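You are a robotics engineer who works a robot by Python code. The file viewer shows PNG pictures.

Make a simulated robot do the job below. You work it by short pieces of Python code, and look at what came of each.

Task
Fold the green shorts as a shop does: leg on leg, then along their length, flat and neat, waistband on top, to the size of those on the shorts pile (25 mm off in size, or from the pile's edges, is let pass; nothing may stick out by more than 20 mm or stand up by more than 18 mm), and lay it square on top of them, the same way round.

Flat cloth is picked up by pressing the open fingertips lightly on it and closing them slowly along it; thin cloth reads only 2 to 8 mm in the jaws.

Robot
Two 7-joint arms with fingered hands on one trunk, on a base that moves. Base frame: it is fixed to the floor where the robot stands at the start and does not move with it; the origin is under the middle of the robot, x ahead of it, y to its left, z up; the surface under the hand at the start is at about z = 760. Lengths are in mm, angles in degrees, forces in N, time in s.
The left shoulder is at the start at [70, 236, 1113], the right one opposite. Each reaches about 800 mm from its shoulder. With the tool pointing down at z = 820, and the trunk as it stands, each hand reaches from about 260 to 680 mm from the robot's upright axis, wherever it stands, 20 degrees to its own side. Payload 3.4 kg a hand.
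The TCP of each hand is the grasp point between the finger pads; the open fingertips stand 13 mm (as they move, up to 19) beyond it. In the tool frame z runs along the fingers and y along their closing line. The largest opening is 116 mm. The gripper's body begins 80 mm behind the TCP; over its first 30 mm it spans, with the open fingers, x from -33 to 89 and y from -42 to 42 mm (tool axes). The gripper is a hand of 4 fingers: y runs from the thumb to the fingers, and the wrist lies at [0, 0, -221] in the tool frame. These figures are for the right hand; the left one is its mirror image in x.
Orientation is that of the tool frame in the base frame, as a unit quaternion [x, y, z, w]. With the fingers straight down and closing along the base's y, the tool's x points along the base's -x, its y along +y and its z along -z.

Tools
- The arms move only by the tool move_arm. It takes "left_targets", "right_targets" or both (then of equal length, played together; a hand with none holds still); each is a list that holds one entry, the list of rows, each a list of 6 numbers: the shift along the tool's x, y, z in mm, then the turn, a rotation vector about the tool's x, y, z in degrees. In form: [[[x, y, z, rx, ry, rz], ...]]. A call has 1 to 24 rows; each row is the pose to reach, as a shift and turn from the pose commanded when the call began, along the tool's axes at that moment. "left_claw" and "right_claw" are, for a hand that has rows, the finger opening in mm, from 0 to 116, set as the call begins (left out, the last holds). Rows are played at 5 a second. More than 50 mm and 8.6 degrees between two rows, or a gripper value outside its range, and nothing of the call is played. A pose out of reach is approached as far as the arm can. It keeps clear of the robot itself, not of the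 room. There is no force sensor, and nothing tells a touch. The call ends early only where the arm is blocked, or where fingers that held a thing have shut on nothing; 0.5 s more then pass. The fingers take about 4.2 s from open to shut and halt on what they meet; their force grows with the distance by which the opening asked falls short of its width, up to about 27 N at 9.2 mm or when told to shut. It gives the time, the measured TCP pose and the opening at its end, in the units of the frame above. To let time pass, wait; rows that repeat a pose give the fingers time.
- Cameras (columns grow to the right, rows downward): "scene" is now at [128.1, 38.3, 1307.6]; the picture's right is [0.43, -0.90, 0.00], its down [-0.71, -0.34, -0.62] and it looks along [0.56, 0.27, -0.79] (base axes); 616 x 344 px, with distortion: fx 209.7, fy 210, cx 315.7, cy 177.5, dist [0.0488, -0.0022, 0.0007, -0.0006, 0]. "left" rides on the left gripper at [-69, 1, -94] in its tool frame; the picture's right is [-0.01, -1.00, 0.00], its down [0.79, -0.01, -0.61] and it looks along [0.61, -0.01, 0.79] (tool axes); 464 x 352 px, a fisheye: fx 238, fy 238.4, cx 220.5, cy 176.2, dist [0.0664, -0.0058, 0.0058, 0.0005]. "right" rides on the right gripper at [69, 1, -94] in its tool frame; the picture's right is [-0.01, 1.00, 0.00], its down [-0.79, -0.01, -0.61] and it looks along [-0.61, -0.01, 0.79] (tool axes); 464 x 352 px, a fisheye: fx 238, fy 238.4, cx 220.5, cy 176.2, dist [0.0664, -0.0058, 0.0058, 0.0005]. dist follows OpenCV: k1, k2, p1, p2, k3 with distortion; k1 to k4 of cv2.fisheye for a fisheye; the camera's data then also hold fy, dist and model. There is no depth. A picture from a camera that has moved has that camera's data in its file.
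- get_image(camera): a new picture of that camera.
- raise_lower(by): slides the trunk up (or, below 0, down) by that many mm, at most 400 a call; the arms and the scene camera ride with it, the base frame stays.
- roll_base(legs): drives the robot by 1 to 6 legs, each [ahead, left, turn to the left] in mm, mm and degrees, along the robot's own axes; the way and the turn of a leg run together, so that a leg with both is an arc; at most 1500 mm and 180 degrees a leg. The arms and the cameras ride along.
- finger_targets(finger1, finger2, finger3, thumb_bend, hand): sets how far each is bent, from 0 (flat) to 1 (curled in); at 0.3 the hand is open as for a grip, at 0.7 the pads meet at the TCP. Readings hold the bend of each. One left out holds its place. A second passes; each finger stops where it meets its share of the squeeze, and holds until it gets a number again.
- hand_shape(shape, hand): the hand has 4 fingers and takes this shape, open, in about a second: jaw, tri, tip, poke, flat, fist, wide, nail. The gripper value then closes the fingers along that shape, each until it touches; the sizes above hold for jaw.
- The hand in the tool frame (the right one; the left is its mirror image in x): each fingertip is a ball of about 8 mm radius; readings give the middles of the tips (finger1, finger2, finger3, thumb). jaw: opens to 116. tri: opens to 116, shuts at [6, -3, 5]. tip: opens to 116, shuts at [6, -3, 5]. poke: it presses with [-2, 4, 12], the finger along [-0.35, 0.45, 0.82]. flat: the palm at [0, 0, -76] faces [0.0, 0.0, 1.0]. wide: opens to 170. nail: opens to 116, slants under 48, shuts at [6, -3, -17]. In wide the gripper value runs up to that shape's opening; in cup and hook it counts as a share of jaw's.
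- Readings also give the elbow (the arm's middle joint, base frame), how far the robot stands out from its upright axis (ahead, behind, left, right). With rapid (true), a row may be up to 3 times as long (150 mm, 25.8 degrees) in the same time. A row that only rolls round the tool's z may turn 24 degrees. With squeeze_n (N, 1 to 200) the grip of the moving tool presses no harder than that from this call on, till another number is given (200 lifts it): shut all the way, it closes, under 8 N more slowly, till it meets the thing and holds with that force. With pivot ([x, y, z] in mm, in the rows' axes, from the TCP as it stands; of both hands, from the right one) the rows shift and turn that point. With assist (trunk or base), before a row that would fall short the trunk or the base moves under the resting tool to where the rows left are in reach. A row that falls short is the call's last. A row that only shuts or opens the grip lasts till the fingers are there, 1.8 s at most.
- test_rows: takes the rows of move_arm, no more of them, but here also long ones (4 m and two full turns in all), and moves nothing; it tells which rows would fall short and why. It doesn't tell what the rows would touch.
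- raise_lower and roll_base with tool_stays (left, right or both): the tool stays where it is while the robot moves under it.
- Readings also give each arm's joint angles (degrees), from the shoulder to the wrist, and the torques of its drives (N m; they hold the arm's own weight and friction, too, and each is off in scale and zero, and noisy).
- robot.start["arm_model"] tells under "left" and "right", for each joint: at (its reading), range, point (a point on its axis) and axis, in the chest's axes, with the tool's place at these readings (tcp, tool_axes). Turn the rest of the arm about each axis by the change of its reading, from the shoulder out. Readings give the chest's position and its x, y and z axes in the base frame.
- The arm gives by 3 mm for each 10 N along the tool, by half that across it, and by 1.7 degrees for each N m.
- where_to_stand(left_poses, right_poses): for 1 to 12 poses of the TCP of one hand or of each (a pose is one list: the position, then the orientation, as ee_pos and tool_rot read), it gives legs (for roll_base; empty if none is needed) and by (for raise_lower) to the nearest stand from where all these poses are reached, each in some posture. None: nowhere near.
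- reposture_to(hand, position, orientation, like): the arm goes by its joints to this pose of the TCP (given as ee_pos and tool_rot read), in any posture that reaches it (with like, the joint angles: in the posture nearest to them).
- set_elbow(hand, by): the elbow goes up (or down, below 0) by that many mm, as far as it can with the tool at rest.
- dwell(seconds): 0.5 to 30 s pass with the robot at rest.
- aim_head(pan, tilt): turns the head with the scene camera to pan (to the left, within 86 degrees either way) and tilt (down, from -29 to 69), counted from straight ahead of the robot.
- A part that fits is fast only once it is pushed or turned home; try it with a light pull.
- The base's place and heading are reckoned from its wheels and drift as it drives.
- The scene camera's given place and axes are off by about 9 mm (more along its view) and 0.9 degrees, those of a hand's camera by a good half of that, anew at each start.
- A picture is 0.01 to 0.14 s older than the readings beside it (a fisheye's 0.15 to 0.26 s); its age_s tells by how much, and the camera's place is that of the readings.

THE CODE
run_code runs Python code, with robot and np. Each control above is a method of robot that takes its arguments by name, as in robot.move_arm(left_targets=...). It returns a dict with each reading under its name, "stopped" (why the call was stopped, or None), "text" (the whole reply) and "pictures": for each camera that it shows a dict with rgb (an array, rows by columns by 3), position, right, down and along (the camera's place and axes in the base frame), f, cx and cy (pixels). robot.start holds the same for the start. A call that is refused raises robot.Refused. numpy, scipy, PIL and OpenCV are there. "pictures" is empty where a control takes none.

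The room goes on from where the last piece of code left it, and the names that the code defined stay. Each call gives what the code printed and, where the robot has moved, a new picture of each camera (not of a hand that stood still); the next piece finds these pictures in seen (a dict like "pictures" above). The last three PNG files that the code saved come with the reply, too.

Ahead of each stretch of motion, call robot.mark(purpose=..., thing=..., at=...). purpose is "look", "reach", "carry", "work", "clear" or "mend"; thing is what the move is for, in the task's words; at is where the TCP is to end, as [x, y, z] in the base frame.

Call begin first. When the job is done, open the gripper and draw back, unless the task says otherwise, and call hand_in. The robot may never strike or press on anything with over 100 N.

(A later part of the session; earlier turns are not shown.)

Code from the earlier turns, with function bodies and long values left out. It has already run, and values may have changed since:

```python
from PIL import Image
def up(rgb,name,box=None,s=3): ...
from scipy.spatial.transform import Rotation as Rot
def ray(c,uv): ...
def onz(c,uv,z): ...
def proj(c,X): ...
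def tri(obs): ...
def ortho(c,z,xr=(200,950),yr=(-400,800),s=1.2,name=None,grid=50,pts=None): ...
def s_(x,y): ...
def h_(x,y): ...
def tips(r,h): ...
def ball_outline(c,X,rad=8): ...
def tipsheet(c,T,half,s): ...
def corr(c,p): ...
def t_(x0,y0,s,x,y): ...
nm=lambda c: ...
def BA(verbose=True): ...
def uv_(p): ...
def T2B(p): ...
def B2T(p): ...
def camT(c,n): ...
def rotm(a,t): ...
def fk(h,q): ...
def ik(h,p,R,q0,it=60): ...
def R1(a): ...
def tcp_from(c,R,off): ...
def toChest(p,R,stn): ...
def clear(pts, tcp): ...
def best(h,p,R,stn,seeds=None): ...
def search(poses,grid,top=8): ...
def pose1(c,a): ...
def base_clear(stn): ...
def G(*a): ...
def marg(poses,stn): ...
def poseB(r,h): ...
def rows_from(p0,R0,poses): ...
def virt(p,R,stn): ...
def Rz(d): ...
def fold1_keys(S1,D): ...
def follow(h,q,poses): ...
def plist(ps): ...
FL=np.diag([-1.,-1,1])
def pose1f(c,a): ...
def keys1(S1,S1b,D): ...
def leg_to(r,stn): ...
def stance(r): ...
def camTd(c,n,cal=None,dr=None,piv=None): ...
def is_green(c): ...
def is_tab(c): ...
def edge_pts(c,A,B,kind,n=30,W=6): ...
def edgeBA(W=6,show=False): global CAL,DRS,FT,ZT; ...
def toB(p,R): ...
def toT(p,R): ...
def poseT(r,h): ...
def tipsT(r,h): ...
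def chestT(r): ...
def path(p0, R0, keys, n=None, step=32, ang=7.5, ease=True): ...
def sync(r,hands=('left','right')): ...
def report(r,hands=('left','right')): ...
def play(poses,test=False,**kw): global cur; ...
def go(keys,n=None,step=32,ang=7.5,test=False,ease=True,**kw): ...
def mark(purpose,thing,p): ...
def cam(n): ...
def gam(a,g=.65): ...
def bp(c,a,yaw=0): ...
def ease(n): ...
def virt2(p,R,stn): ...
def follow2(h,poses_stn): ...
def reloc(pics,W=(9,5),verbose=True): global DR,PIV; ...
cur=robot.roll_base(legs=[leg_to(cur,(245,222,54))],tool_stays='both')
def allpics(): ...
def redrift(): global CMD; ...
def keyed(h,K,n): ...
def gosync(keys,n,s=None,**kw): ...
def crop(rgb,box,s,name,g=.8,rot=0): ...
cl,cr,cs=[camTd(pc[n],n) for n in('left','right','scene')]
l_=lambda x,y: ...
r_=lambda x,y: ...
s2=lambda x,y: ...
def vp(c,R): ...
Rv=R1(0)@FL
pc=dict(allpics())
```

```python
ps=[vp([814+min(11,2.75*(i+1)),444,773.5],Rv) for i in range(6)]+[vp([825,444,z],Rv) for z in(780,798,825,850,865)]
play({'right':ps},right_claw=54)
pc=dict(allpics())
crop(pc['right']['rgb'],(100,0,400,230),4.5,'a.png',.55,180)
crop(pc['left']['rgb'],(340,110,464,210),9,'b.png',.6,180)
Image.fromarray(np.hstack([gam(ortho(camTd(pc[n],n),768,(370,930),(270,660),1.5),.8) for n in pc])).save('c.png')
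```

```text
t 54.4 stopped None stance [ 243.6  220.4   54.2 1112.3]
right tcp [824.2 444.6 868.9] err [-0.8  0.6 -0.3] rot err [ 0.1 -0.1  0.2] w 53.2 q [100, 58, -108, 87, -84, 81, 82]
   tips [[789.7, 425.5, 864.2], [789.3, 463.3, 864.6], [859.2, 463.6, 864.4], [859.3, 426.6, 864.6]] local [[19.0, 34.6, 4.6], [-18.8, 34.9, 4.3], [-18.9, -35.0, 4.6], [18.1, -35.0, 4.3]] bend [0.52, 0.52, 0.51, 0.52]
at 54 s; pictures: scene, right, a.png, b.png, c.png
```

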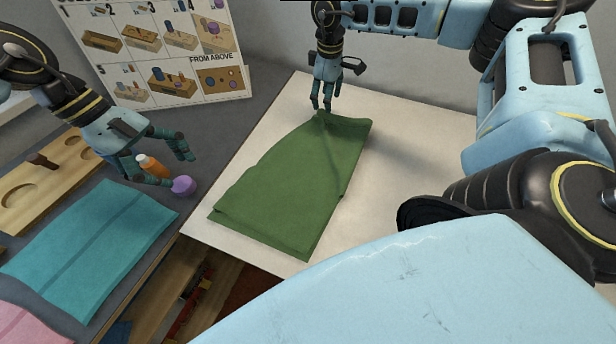

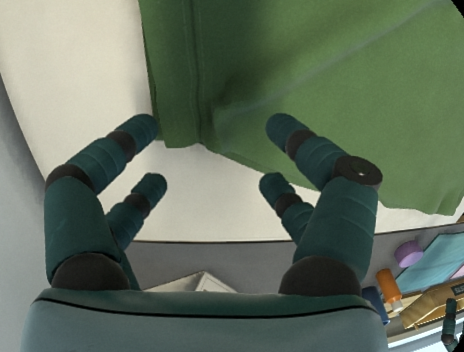

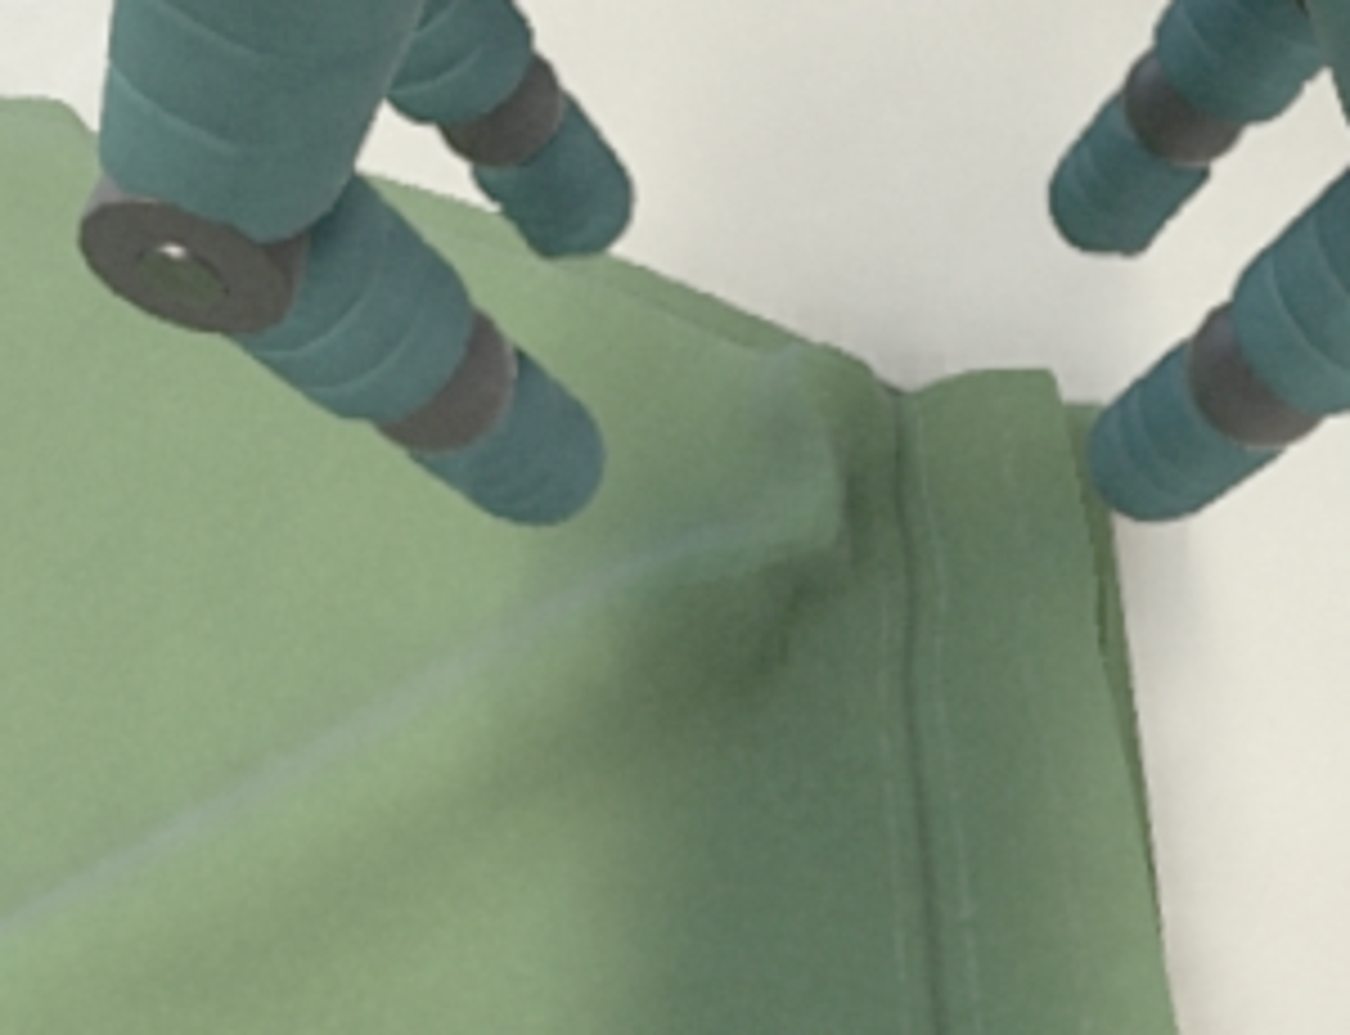

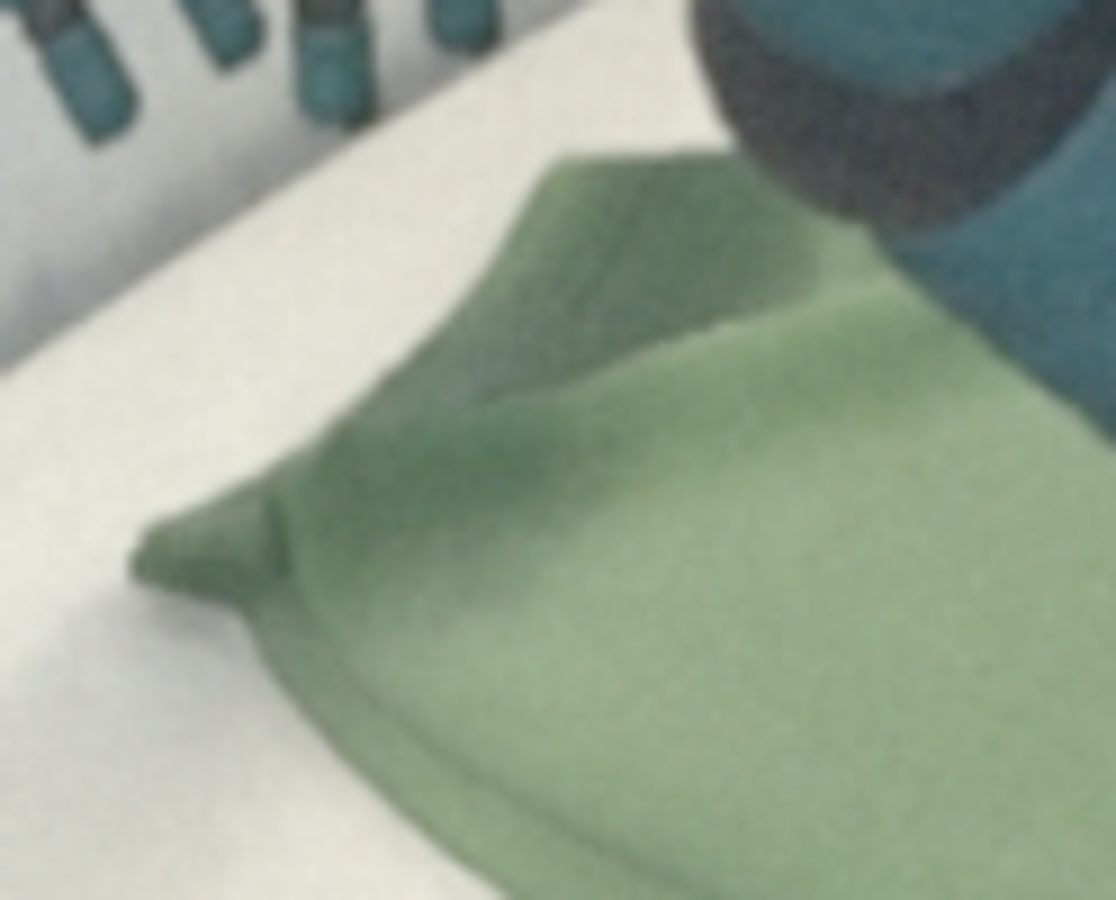

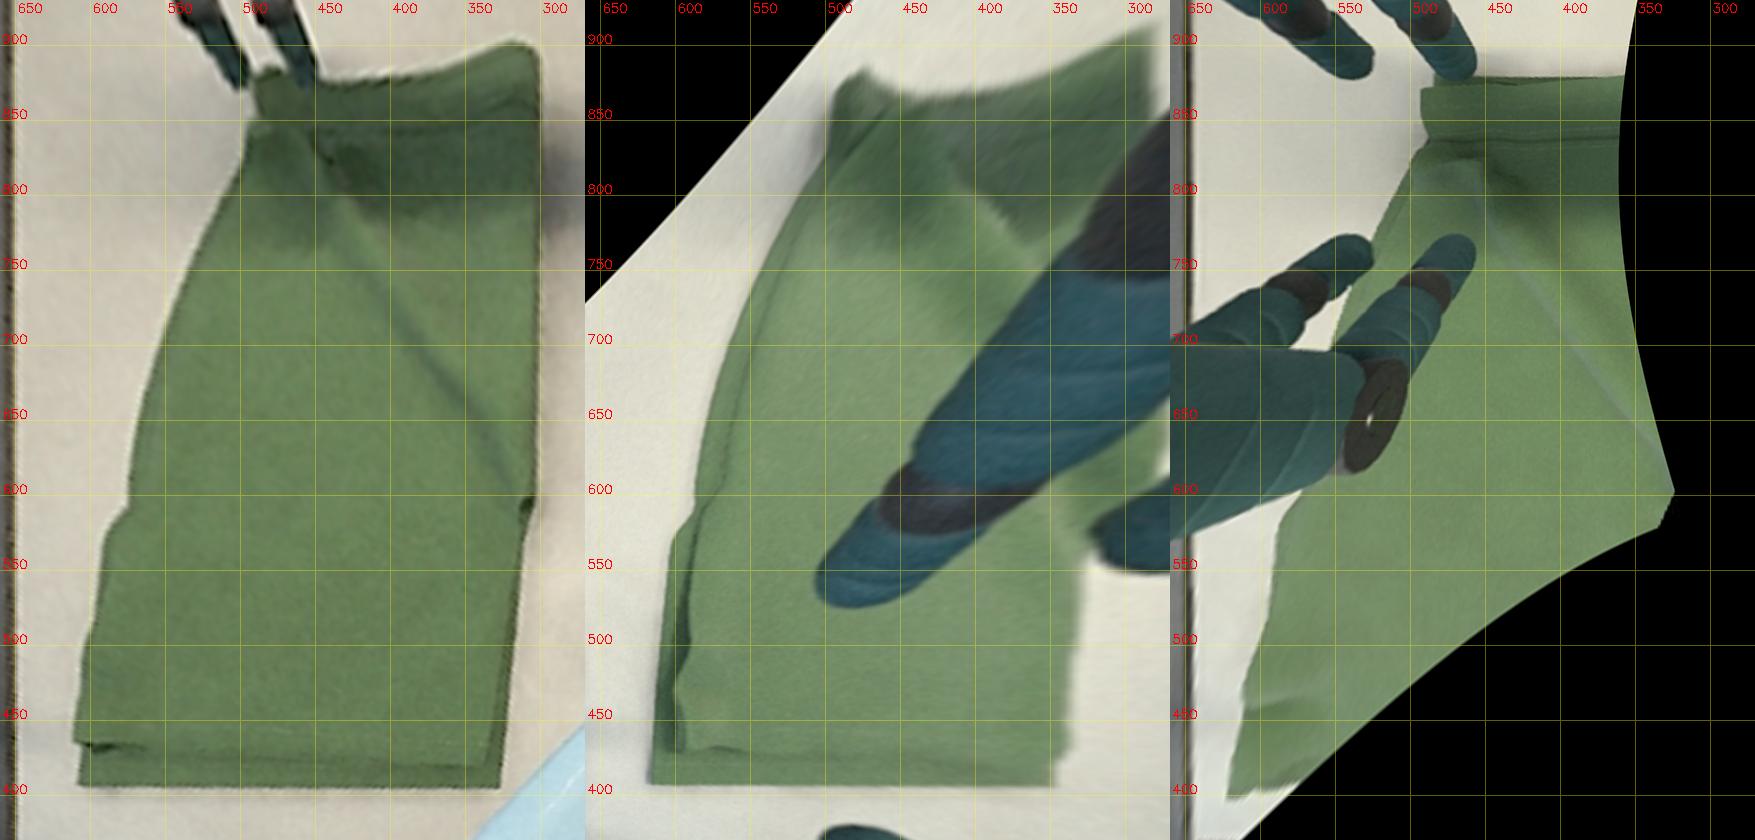

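```python
sync(cur)
mark('mend','green shorts, ridge in the top leg',vp([419,570,773],Rv)[0])
go({'right':[vp([885,444,815],Rv),vp([890,444,772.3],Rv)],'left':[vp([424,578,825],R1(-5)@FL),vp([419,570,772.3],Rv)]},n=9)
pc=dict(allpics())
crop(pc['right']['rgb'],(140,40,440,270),4,'a.png',.55,180)
crop(pc['left']['rgb'],(100,40,400,270),4,'b.png',.6,180)
print(cur['left_joint torques'],cur['right_joint torques'])
```

```text
t 56.6 stopped None stance [ 243.6  220.4   54.2 1113.3]
right tcp [890.2 444.8 778.5] err [0.2 0.8 2. ] rot err [ 0.3 -0.  -0.3] w 53.2 q [87, 50, -108, 63, -82, 71, 67]
   tips [[855.5, 426.0, 773.8], [856.2, 464.1, 774.2], [925.3, 463.5, 774.0], [925.1, 426.5, 774.1]] local [[19.0, 34.6, 4.6], [-19.1, 34.1, 4.4], [-18.9, -35.0, 4.6], [18.1, -35.0, 4.3]] bend [0.52, 0.52, 0.51, 0.52]
left tcp [418.1 570.1 777.7] err [-0.9  0.1  1.2] rot err [ 0.2  0.1 -0.1] w 48.3 q [89, 29, -109, 112, -99, 72, 30]
   tips [[386.2, 589.5, 772.9], [386.4, 550.9, 773.4], [450.5, 551.1, 773.2], [449.8, 589.0, 772.7]] local [[-19.3, 31.9, 4.9], [19.3, 31.6, 4.3], [19.0, -32.5, 4.4], [-18.9, -31.7, 5.0]] bend [0.53, 0.53, 0.53, 0.53]
[11.08, -0.57, 4.97, 1.64, -0.11, -0.22, -0.04] [9.66, -0.25, 3.86, 0.02, 0.02, 0.07, 0.02]
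at 57 s; pictures: scene, right, left, a.png, b.png
```

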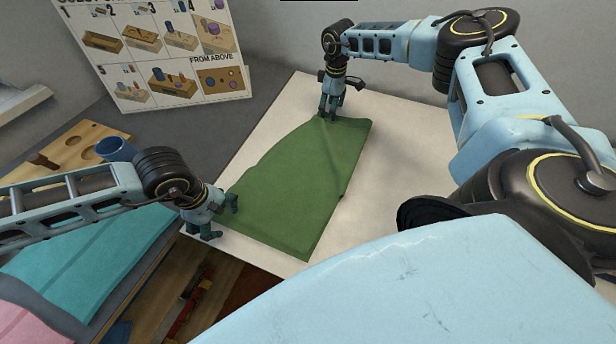

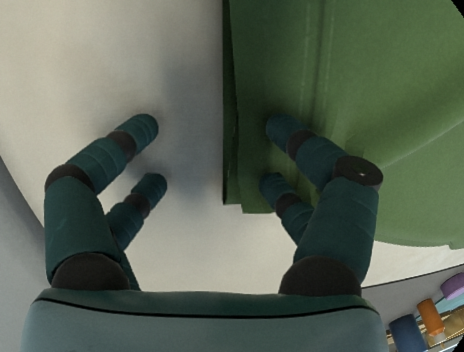

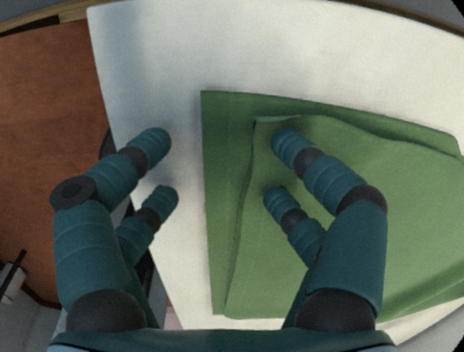

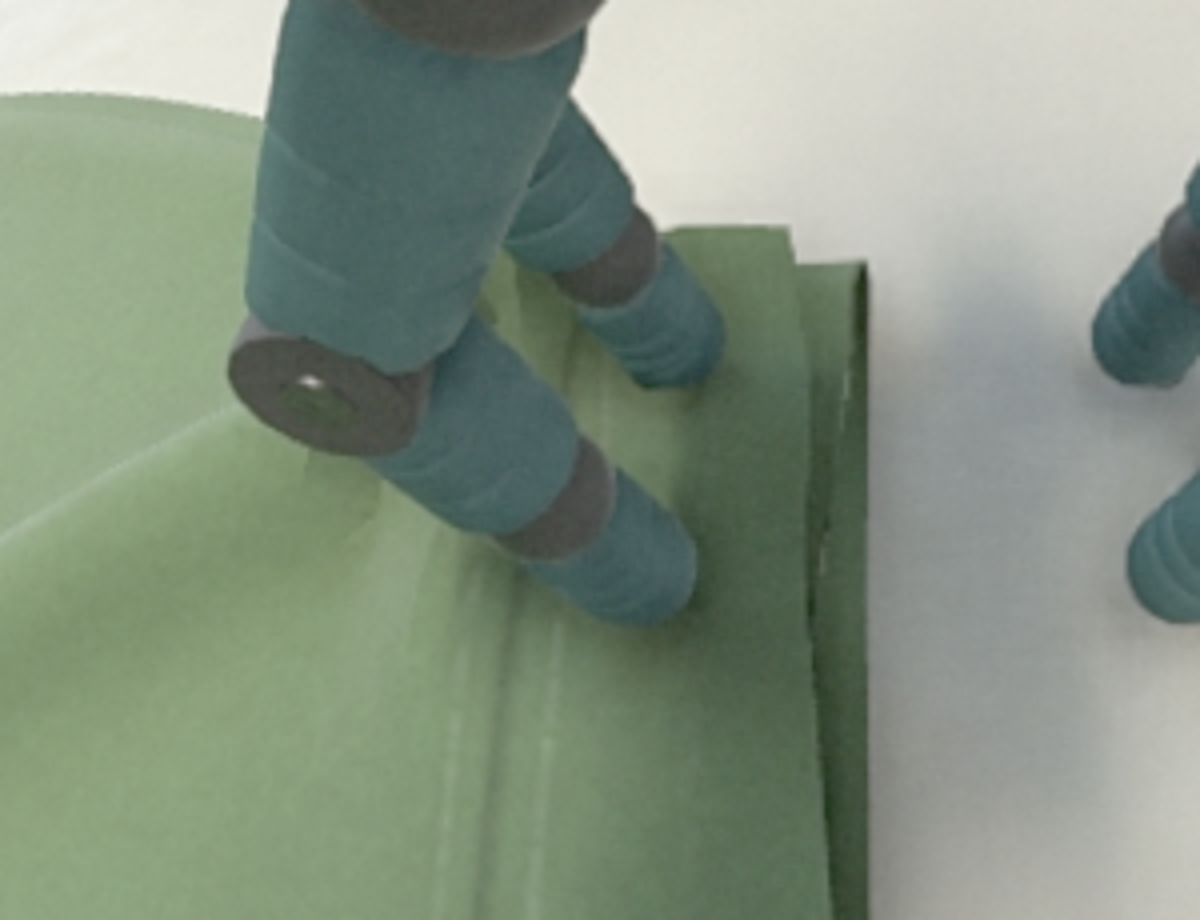

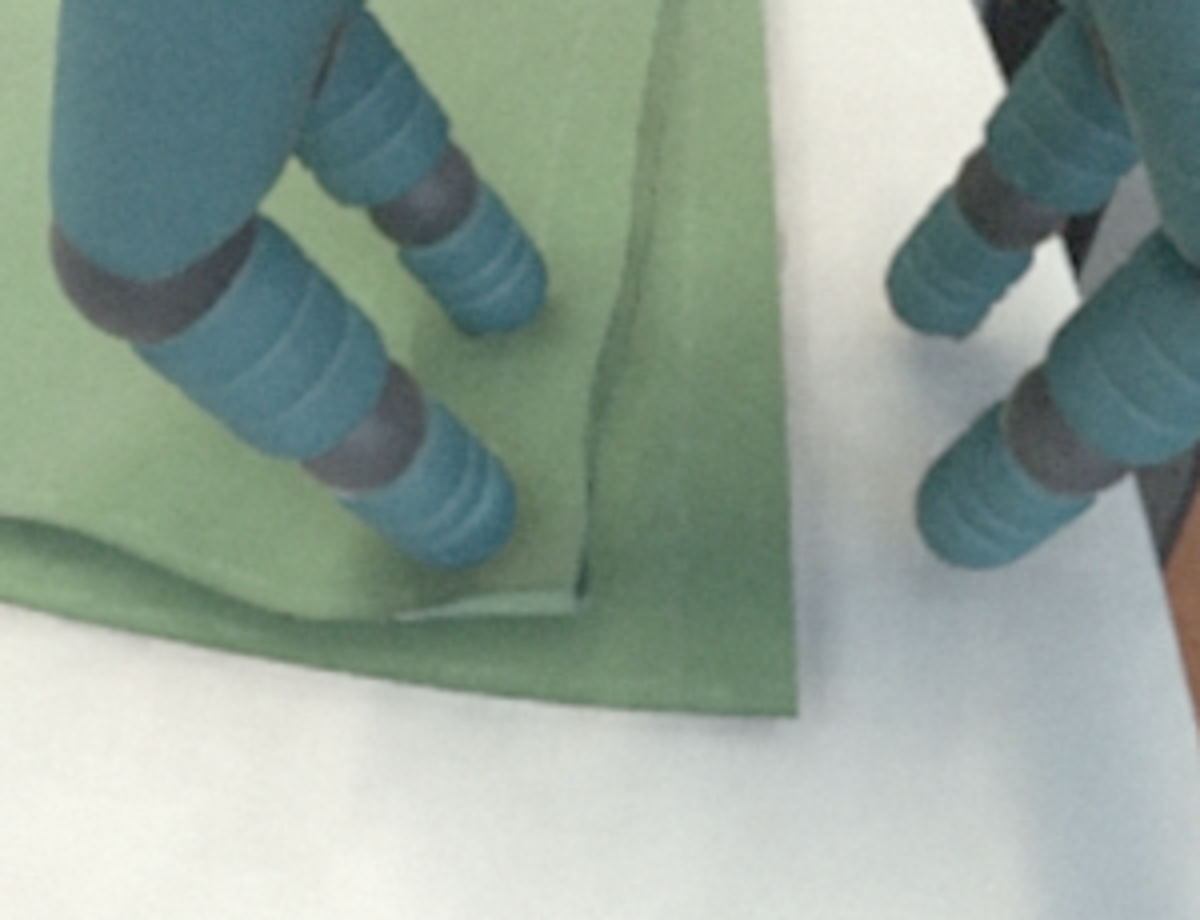

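```python
n=10
Lp=[vp([419,570,771.2],Rv)]+[vp([419-28*t,570+4*t,771.2],Rv) for t in ease(n-1)]
play({'right':[vp([890,444,770.8],Rv)]*n,'left':Lp})
pc=dict(allpics())
crop(pc['right']['rgb'],(140,40,440,270),4,'a.png',.55,180)
crop(pc['left']['rgb'],(100,40,464,340),3.5,'b.png',.6,180)
Image.fromarray(np.hstack([gam(ortho(camTd(pc[n],n),766,(370,930),(270,660),1.5),.8) for n in pc])).save('c.png')
print(cur['left_joint torques'],cur['right_joint torques'])
```

```text
t 58.9 stopped None stance [ 243.6  220.4   54.2 1112.5]
right tcp [890.4 444.9 778.2] err [0.4 0.9 3.2] rot err [ 0.3  0.2 -0.3] w 53.6 q [88, 49, -109, 62, -81, 71, 66]
   tips [[855.7, 426.2, 773.6], [854.6, 464.1, 773.8], [925.5, 463.7, 773.6], [925.3, 426.7, 773.7]] local [[19.0, 34.6, 4.6], [-18.9, 35.9, 4.6], [-18.9, -35.0, 4.6], [18.1, -35.0, 4.3]] bend [0.51, 0.51, 0.51, 0.52]
left tcp [391.5 574.1 777.1] err [0.5 0.1 1.7] rot err [ 0.2 -0.1 -0.1] w 47.9 q [90, 34, -112, 117, -100, 71, 30]
   tips [[359.7, 593.5, 772.2], [359.9, 554.9, 772.7], [423.0, 554.9, 771.9], [423.3, 593.0, 772.2]] local [[-19.3, 31.9, 4.9], [19.3, 31.6, 4.3], [19.2, -31.5, 5.2], [-18.9, -31.7, 5.0]] bend [0.53, 0.53, 0.54, 0.53]
[10.7, 0.68, 3.31, 1.71, 0.03, 0.58, -0.11] [9.0, -0.76, 2.94, 0.2, 0.02, 0.01, 0.05]
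at 59 s; pictures: scene, left, a.png, b.png, c.png
```

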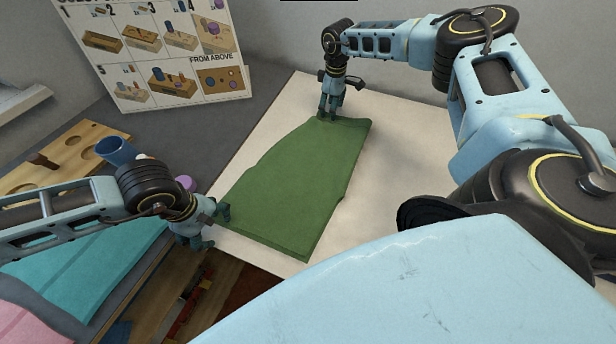

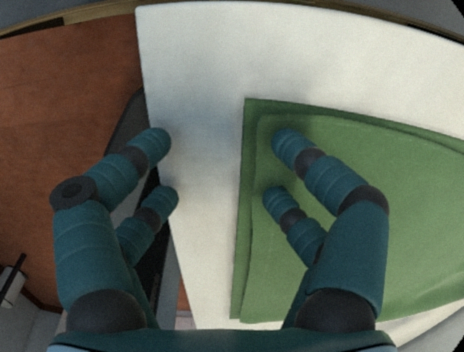

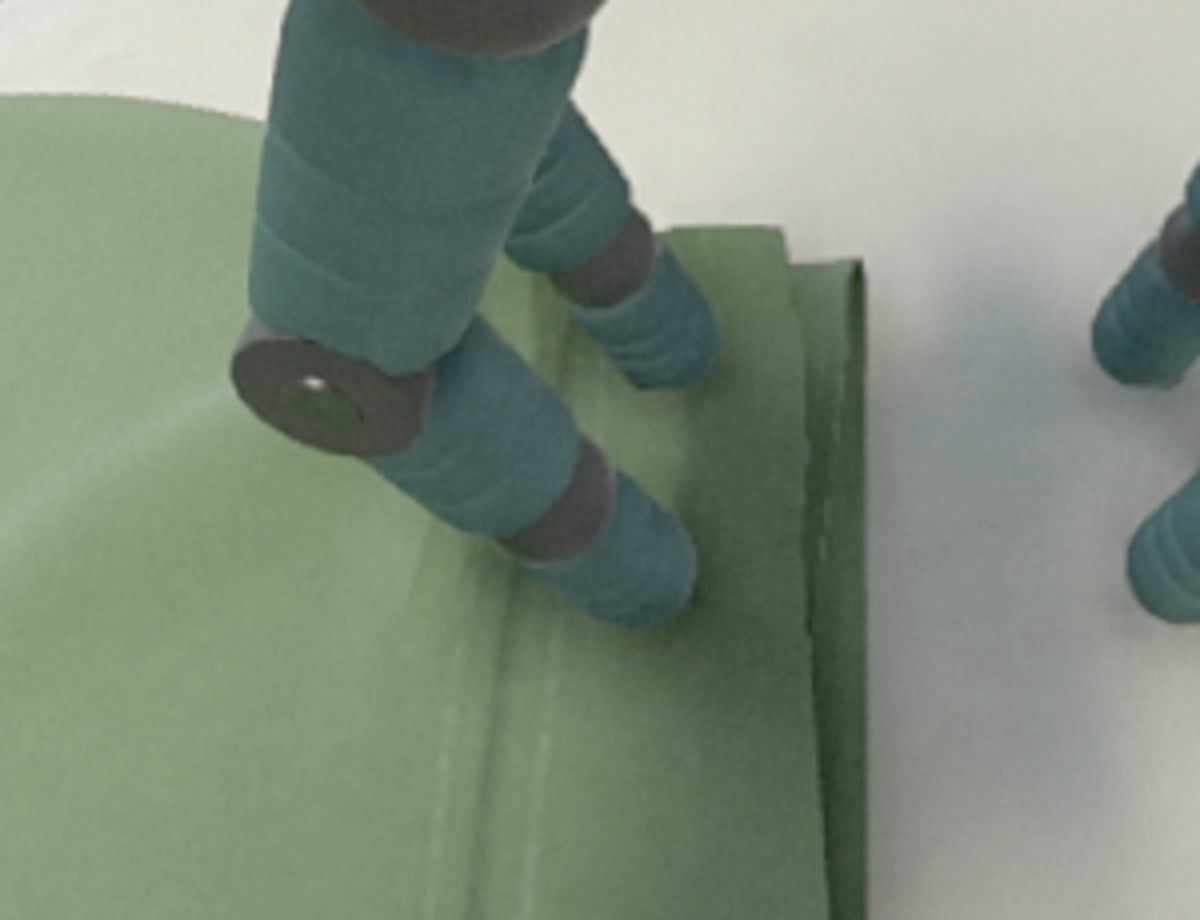

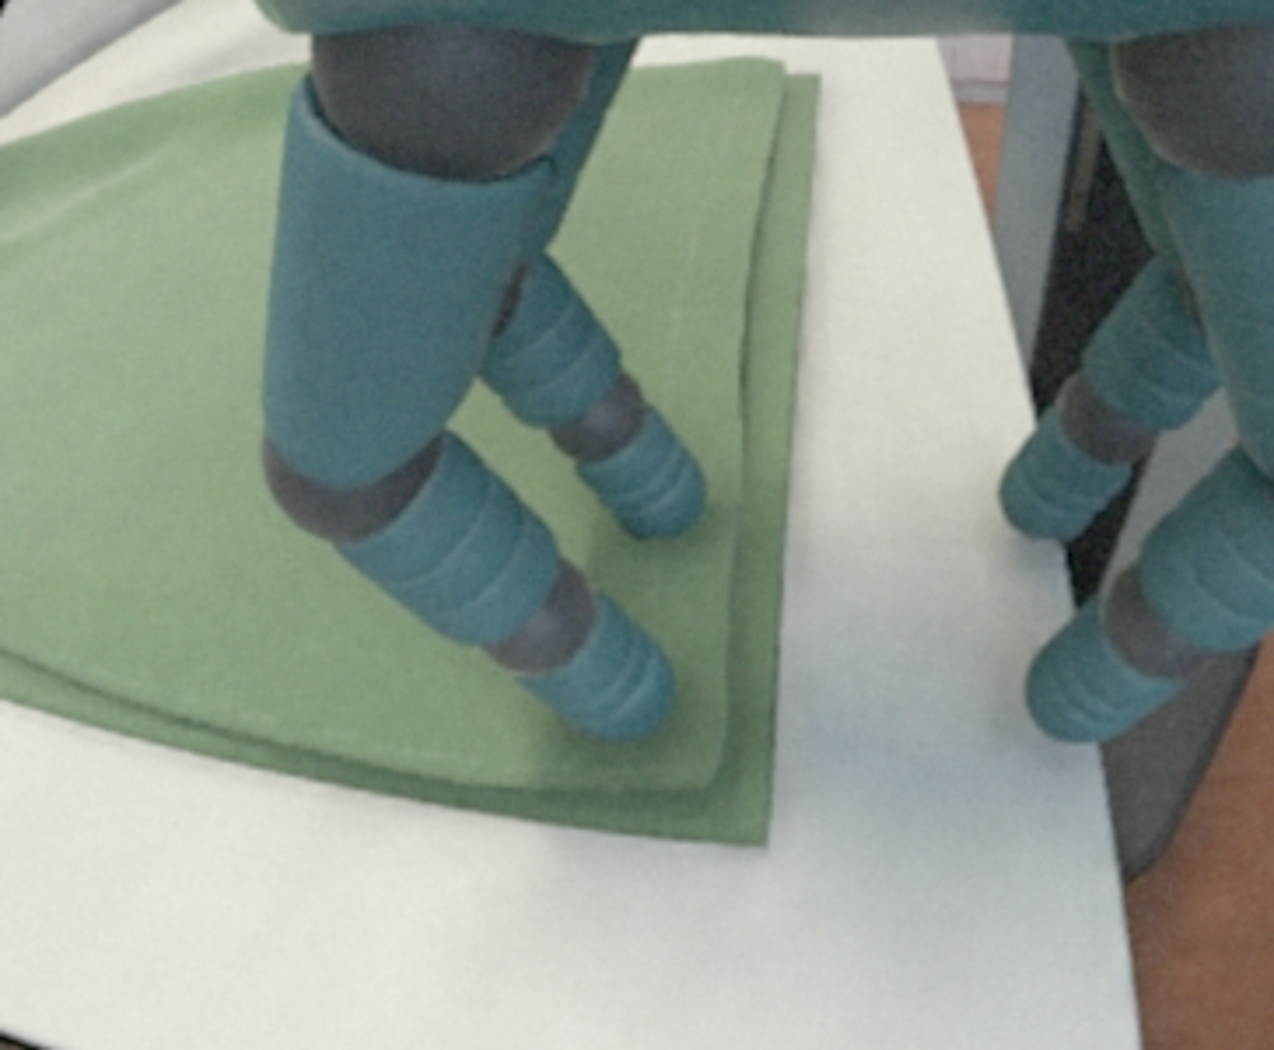

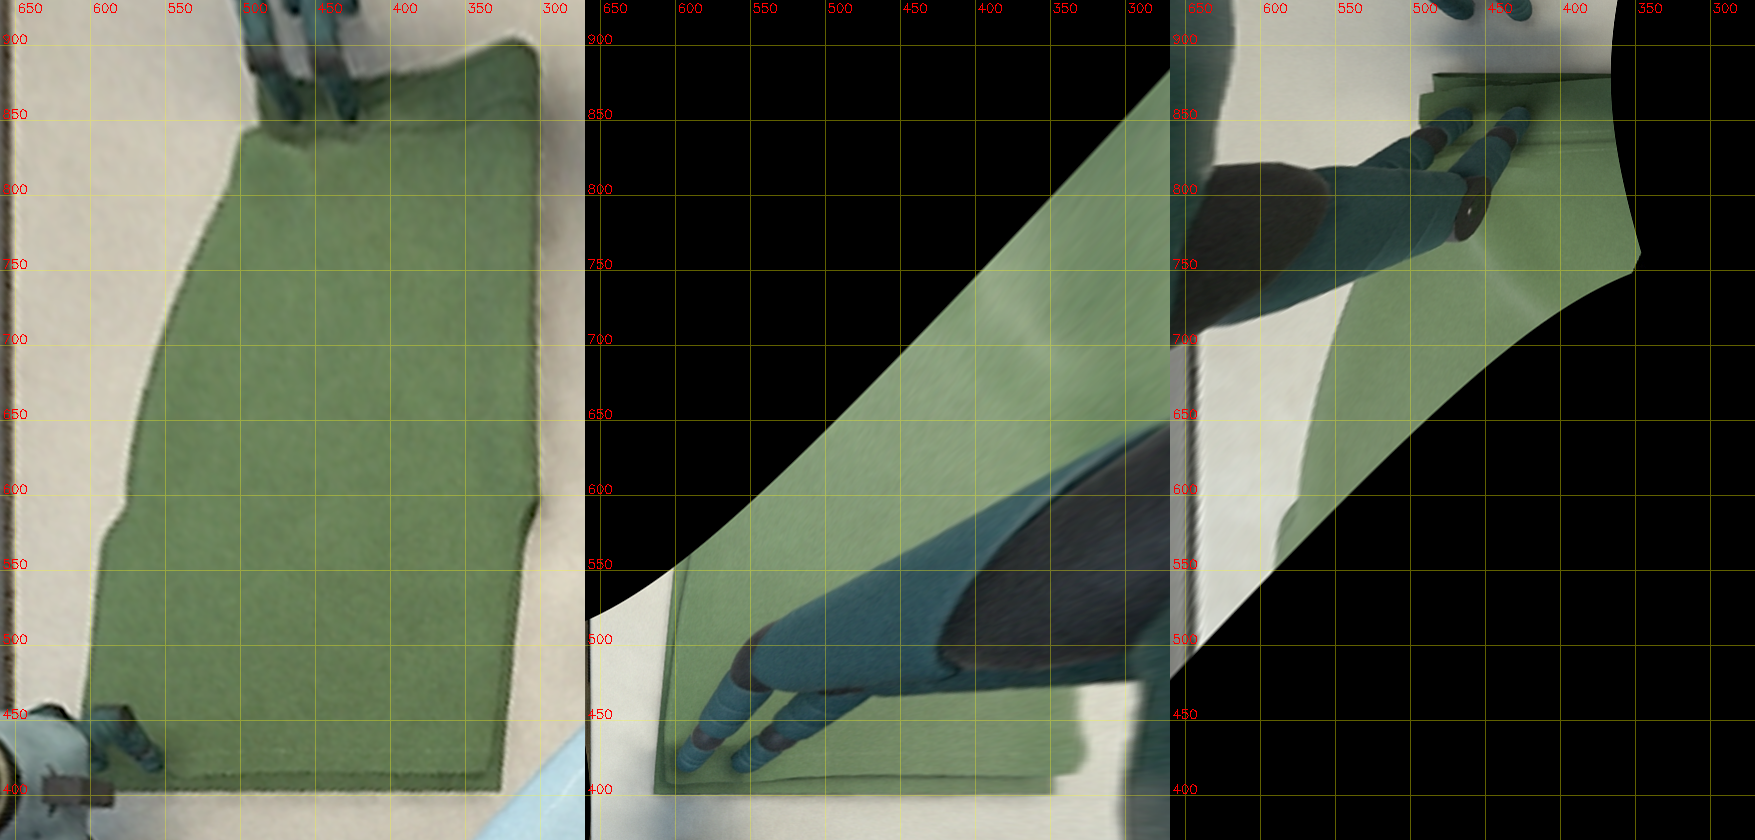

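```python
play({'left':[vp([391-10*t,574,771.0],Rv) for t in ease(5)]})
pc=dict(allpics())
crop(pc['scene']['rgb'],(270,90,390,190),10,'a.png')
crop(pc['left']['rgb'],(100,40,464,340),3.5,'b.png',.6,180)
Image.fromarray(np.hstack([gam(ortho(camTd(pc[n],n),766,(370,930),(270,660),1.5),.8) for n in pc])).save('c.png')
```

```text
t 60.3 stopped None stance [ 243.6  220.4   54.2 1112.5]
left tcp [380.5 574.7 777.1] err [-0.5  0.7  1.9] rot err [ 0.3 -0.  -0.1] w 47.5 q [90, 36, -112, 119, -101, 71, 30]
   tips [[348.7, 594.1, 772.3], [348.9, 555.5, 772.7], [412.0, 555.4, 771.8], [412.3, 593.5, 772.2]] local [[-19.3, 31.9, 4.9], [19.3, 31.6, 4.3], [19.2, -31.5, 5.2], [-18.9, -31.7, 5.0]] bend [0.53, 0.53, 0.54, 0.54]
at 60 s; pictures: scene, left, a.png, b.png, c.png
```

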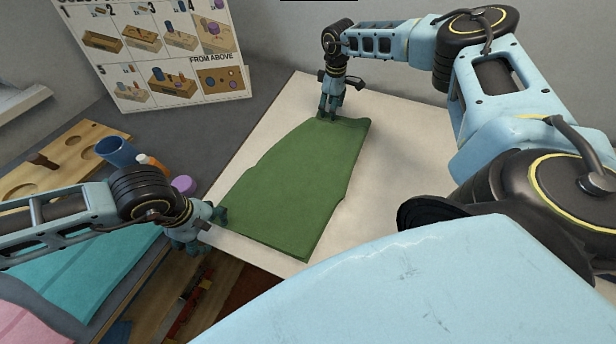

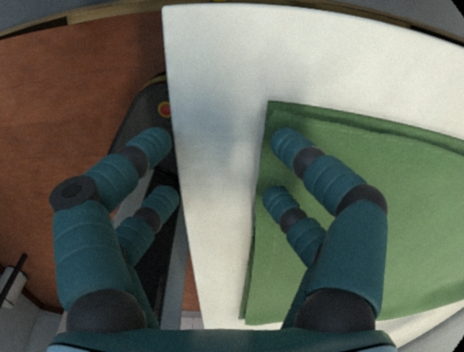

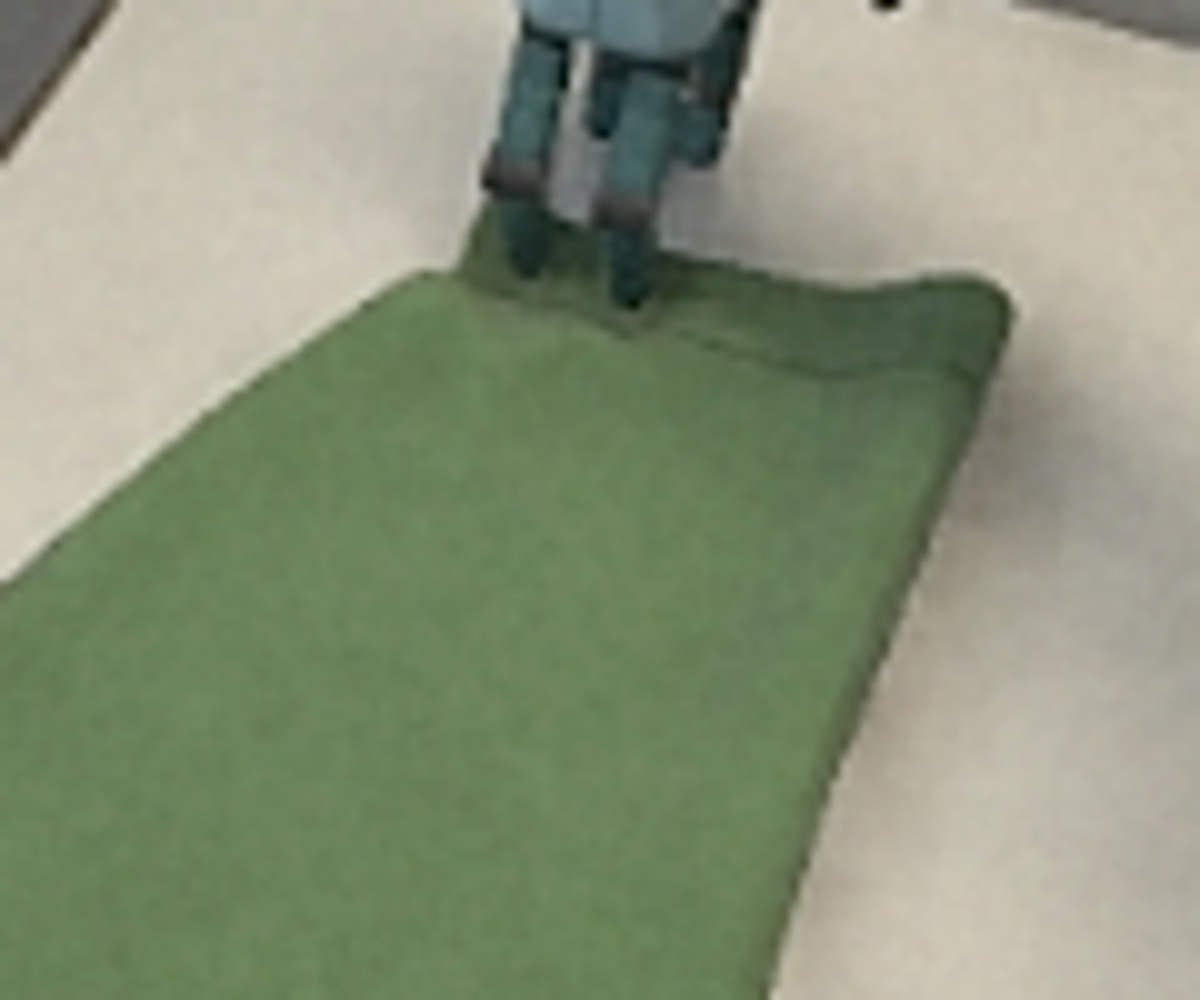

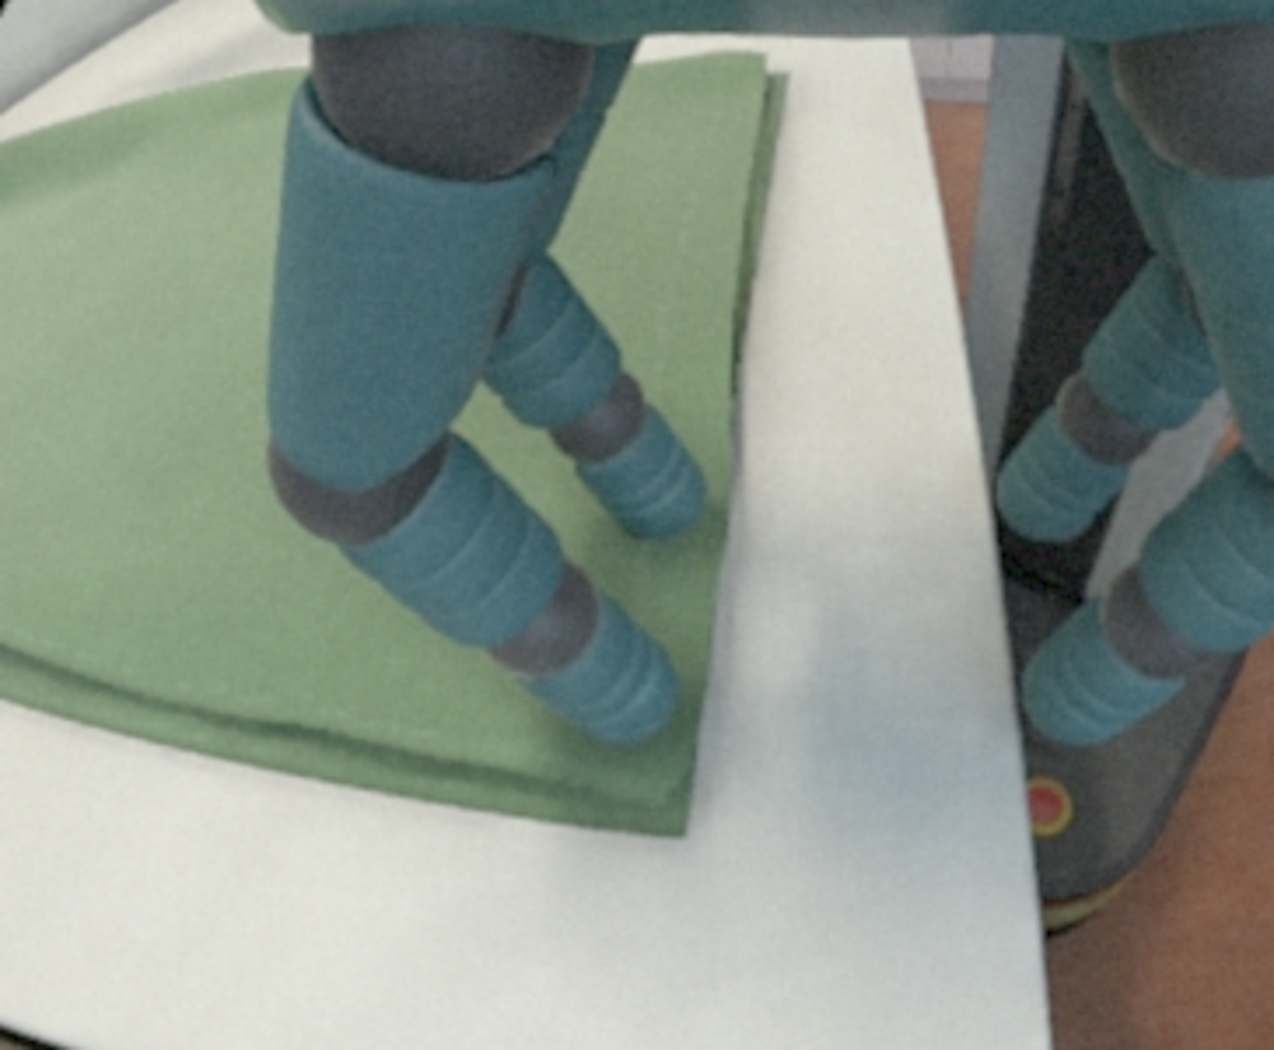

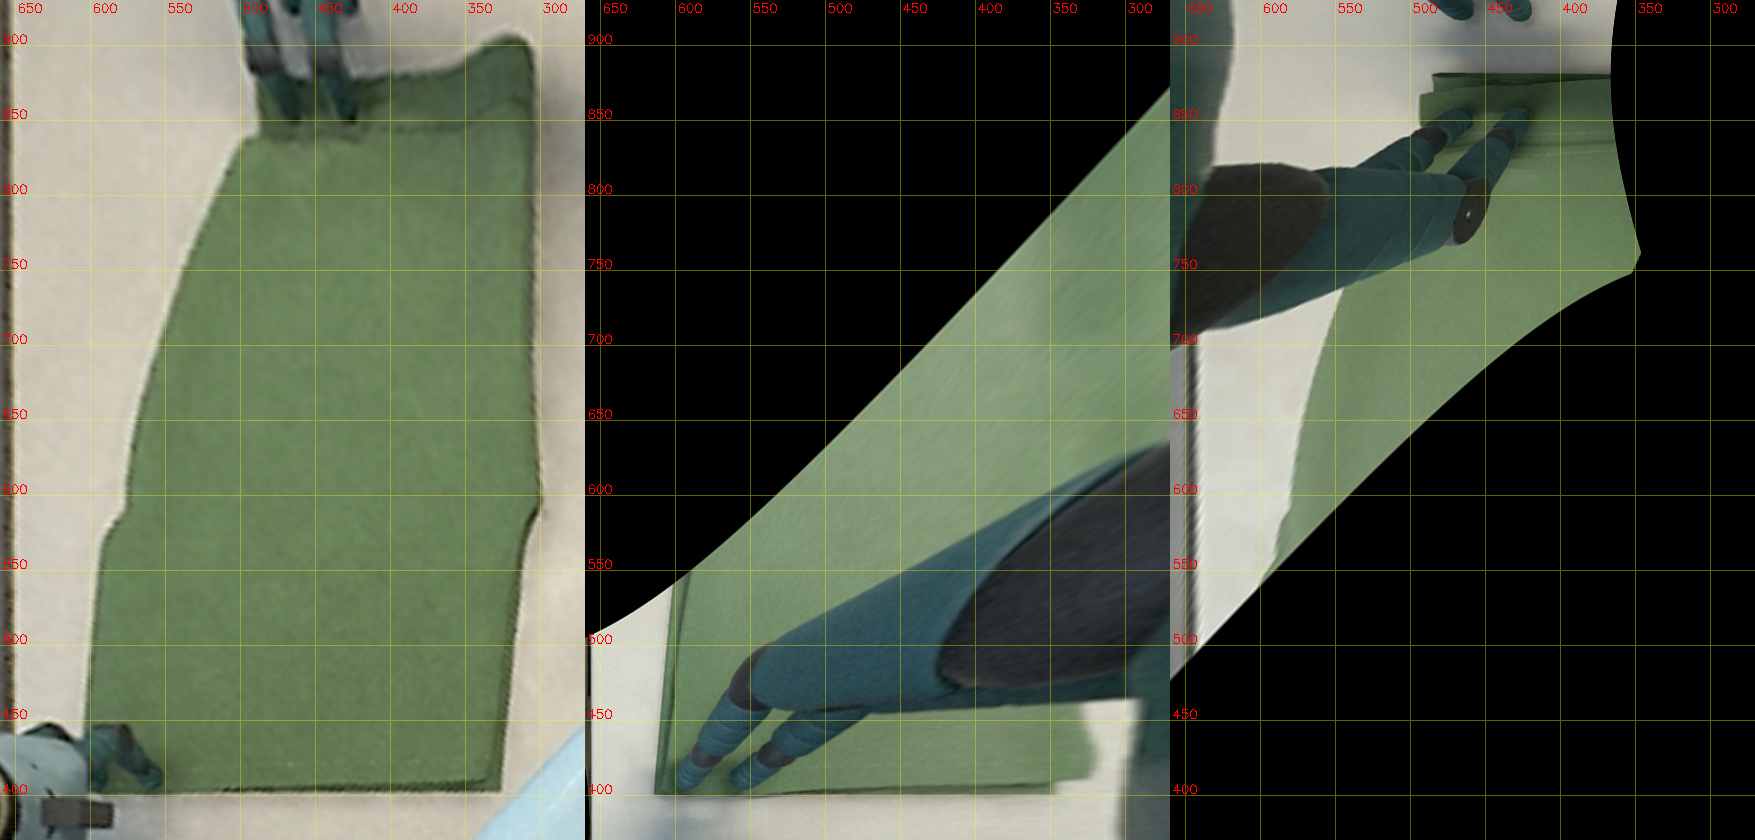

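```python
def Rp(b,a=0,yaw=0):
    # b>0: wrist leans toward the robot (-u); closing line along u
    return Rz(yaw)@Rot.from_rotvec([0,np.radians(-b),0]).as_matrix()@R1(a)@FL
print(Rp(20).round(2))
mark('reach','green shorts, waistband',vp([847,412,769],Rv)[0])
gosync({'right':[vp([890,444,800],Rv),vp([865,424,825],Rp(-2)),vp([848,412,815],Rp(-4))],'left':[vp([381,574,800],Rv),vp([400,590,870],R1(-8)@FL),vp([420,605,920],R1(-15)@FL)]},10,right_claw=62)
pc=dict(allpics())
crop(pc['right']['rgb'],(60,0,400,260),4,'a.png',.55,180)
crop(pc['left']['rgb'],(180,40,464,240),5,'b.png',.6,180)
Image.fromarray(np.hstack([gam(ortho(camTd(pc[n],n),766,(370,930),(270,660),1.5),.8) for n in pc])).save('c.png')
```

```text
[[ 0.   -0.94  0.34]
 [-1.    0.    0.  ]
 [ 0.   -0.34 -0.94]]
t 62.8 stopped None stance [ 243.6  220.4   54.2 1113.4]
right tcp [848.7 412.6 819.1] err [ 0.4  0.6 -0.1] rot err [ 0.3  0.1 -0.4] w 61.6 q [94, 61, -108, 81, -82, 76, 73]
   tips [[809.7, 393.7, 817.3], [809.0, 431.7, 818.0], [887.6, 430.9, 811.4], [886.3, 392.9, 810.6]] local [[19.1, 38.7, 4.5], [-18.9, 39.7, 4.1], [-18.6, -39.2, 5.0], [19.4, -38.2, 5.7]] bend [0.48, 0.48, 0.49, 0.49]
left tcp [420.  606.5 924.3] err [0.  0.4 0.2] rot err [ 0.3  0.2 -0.2] w 47.9 q [99, 37, -96, 103, -69, 85, 10]
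   tips [[388.2, 624.0, 914.8], [388.4, 586.9, 925.1], [451.5, 586.5, 924.0], [451.8, 623.4, 914.6]] local [[-19.3, 31.9, 4.9], [19.3, 31.6, 4.3], [19.2, -31.5, 5.2], [-18.9, -31.7, 5.0]] bend [0.53, 0.53, 0.53, 0.54]
at 63 s; pictures: scene, right, left, a.png, b.png, c.png
```

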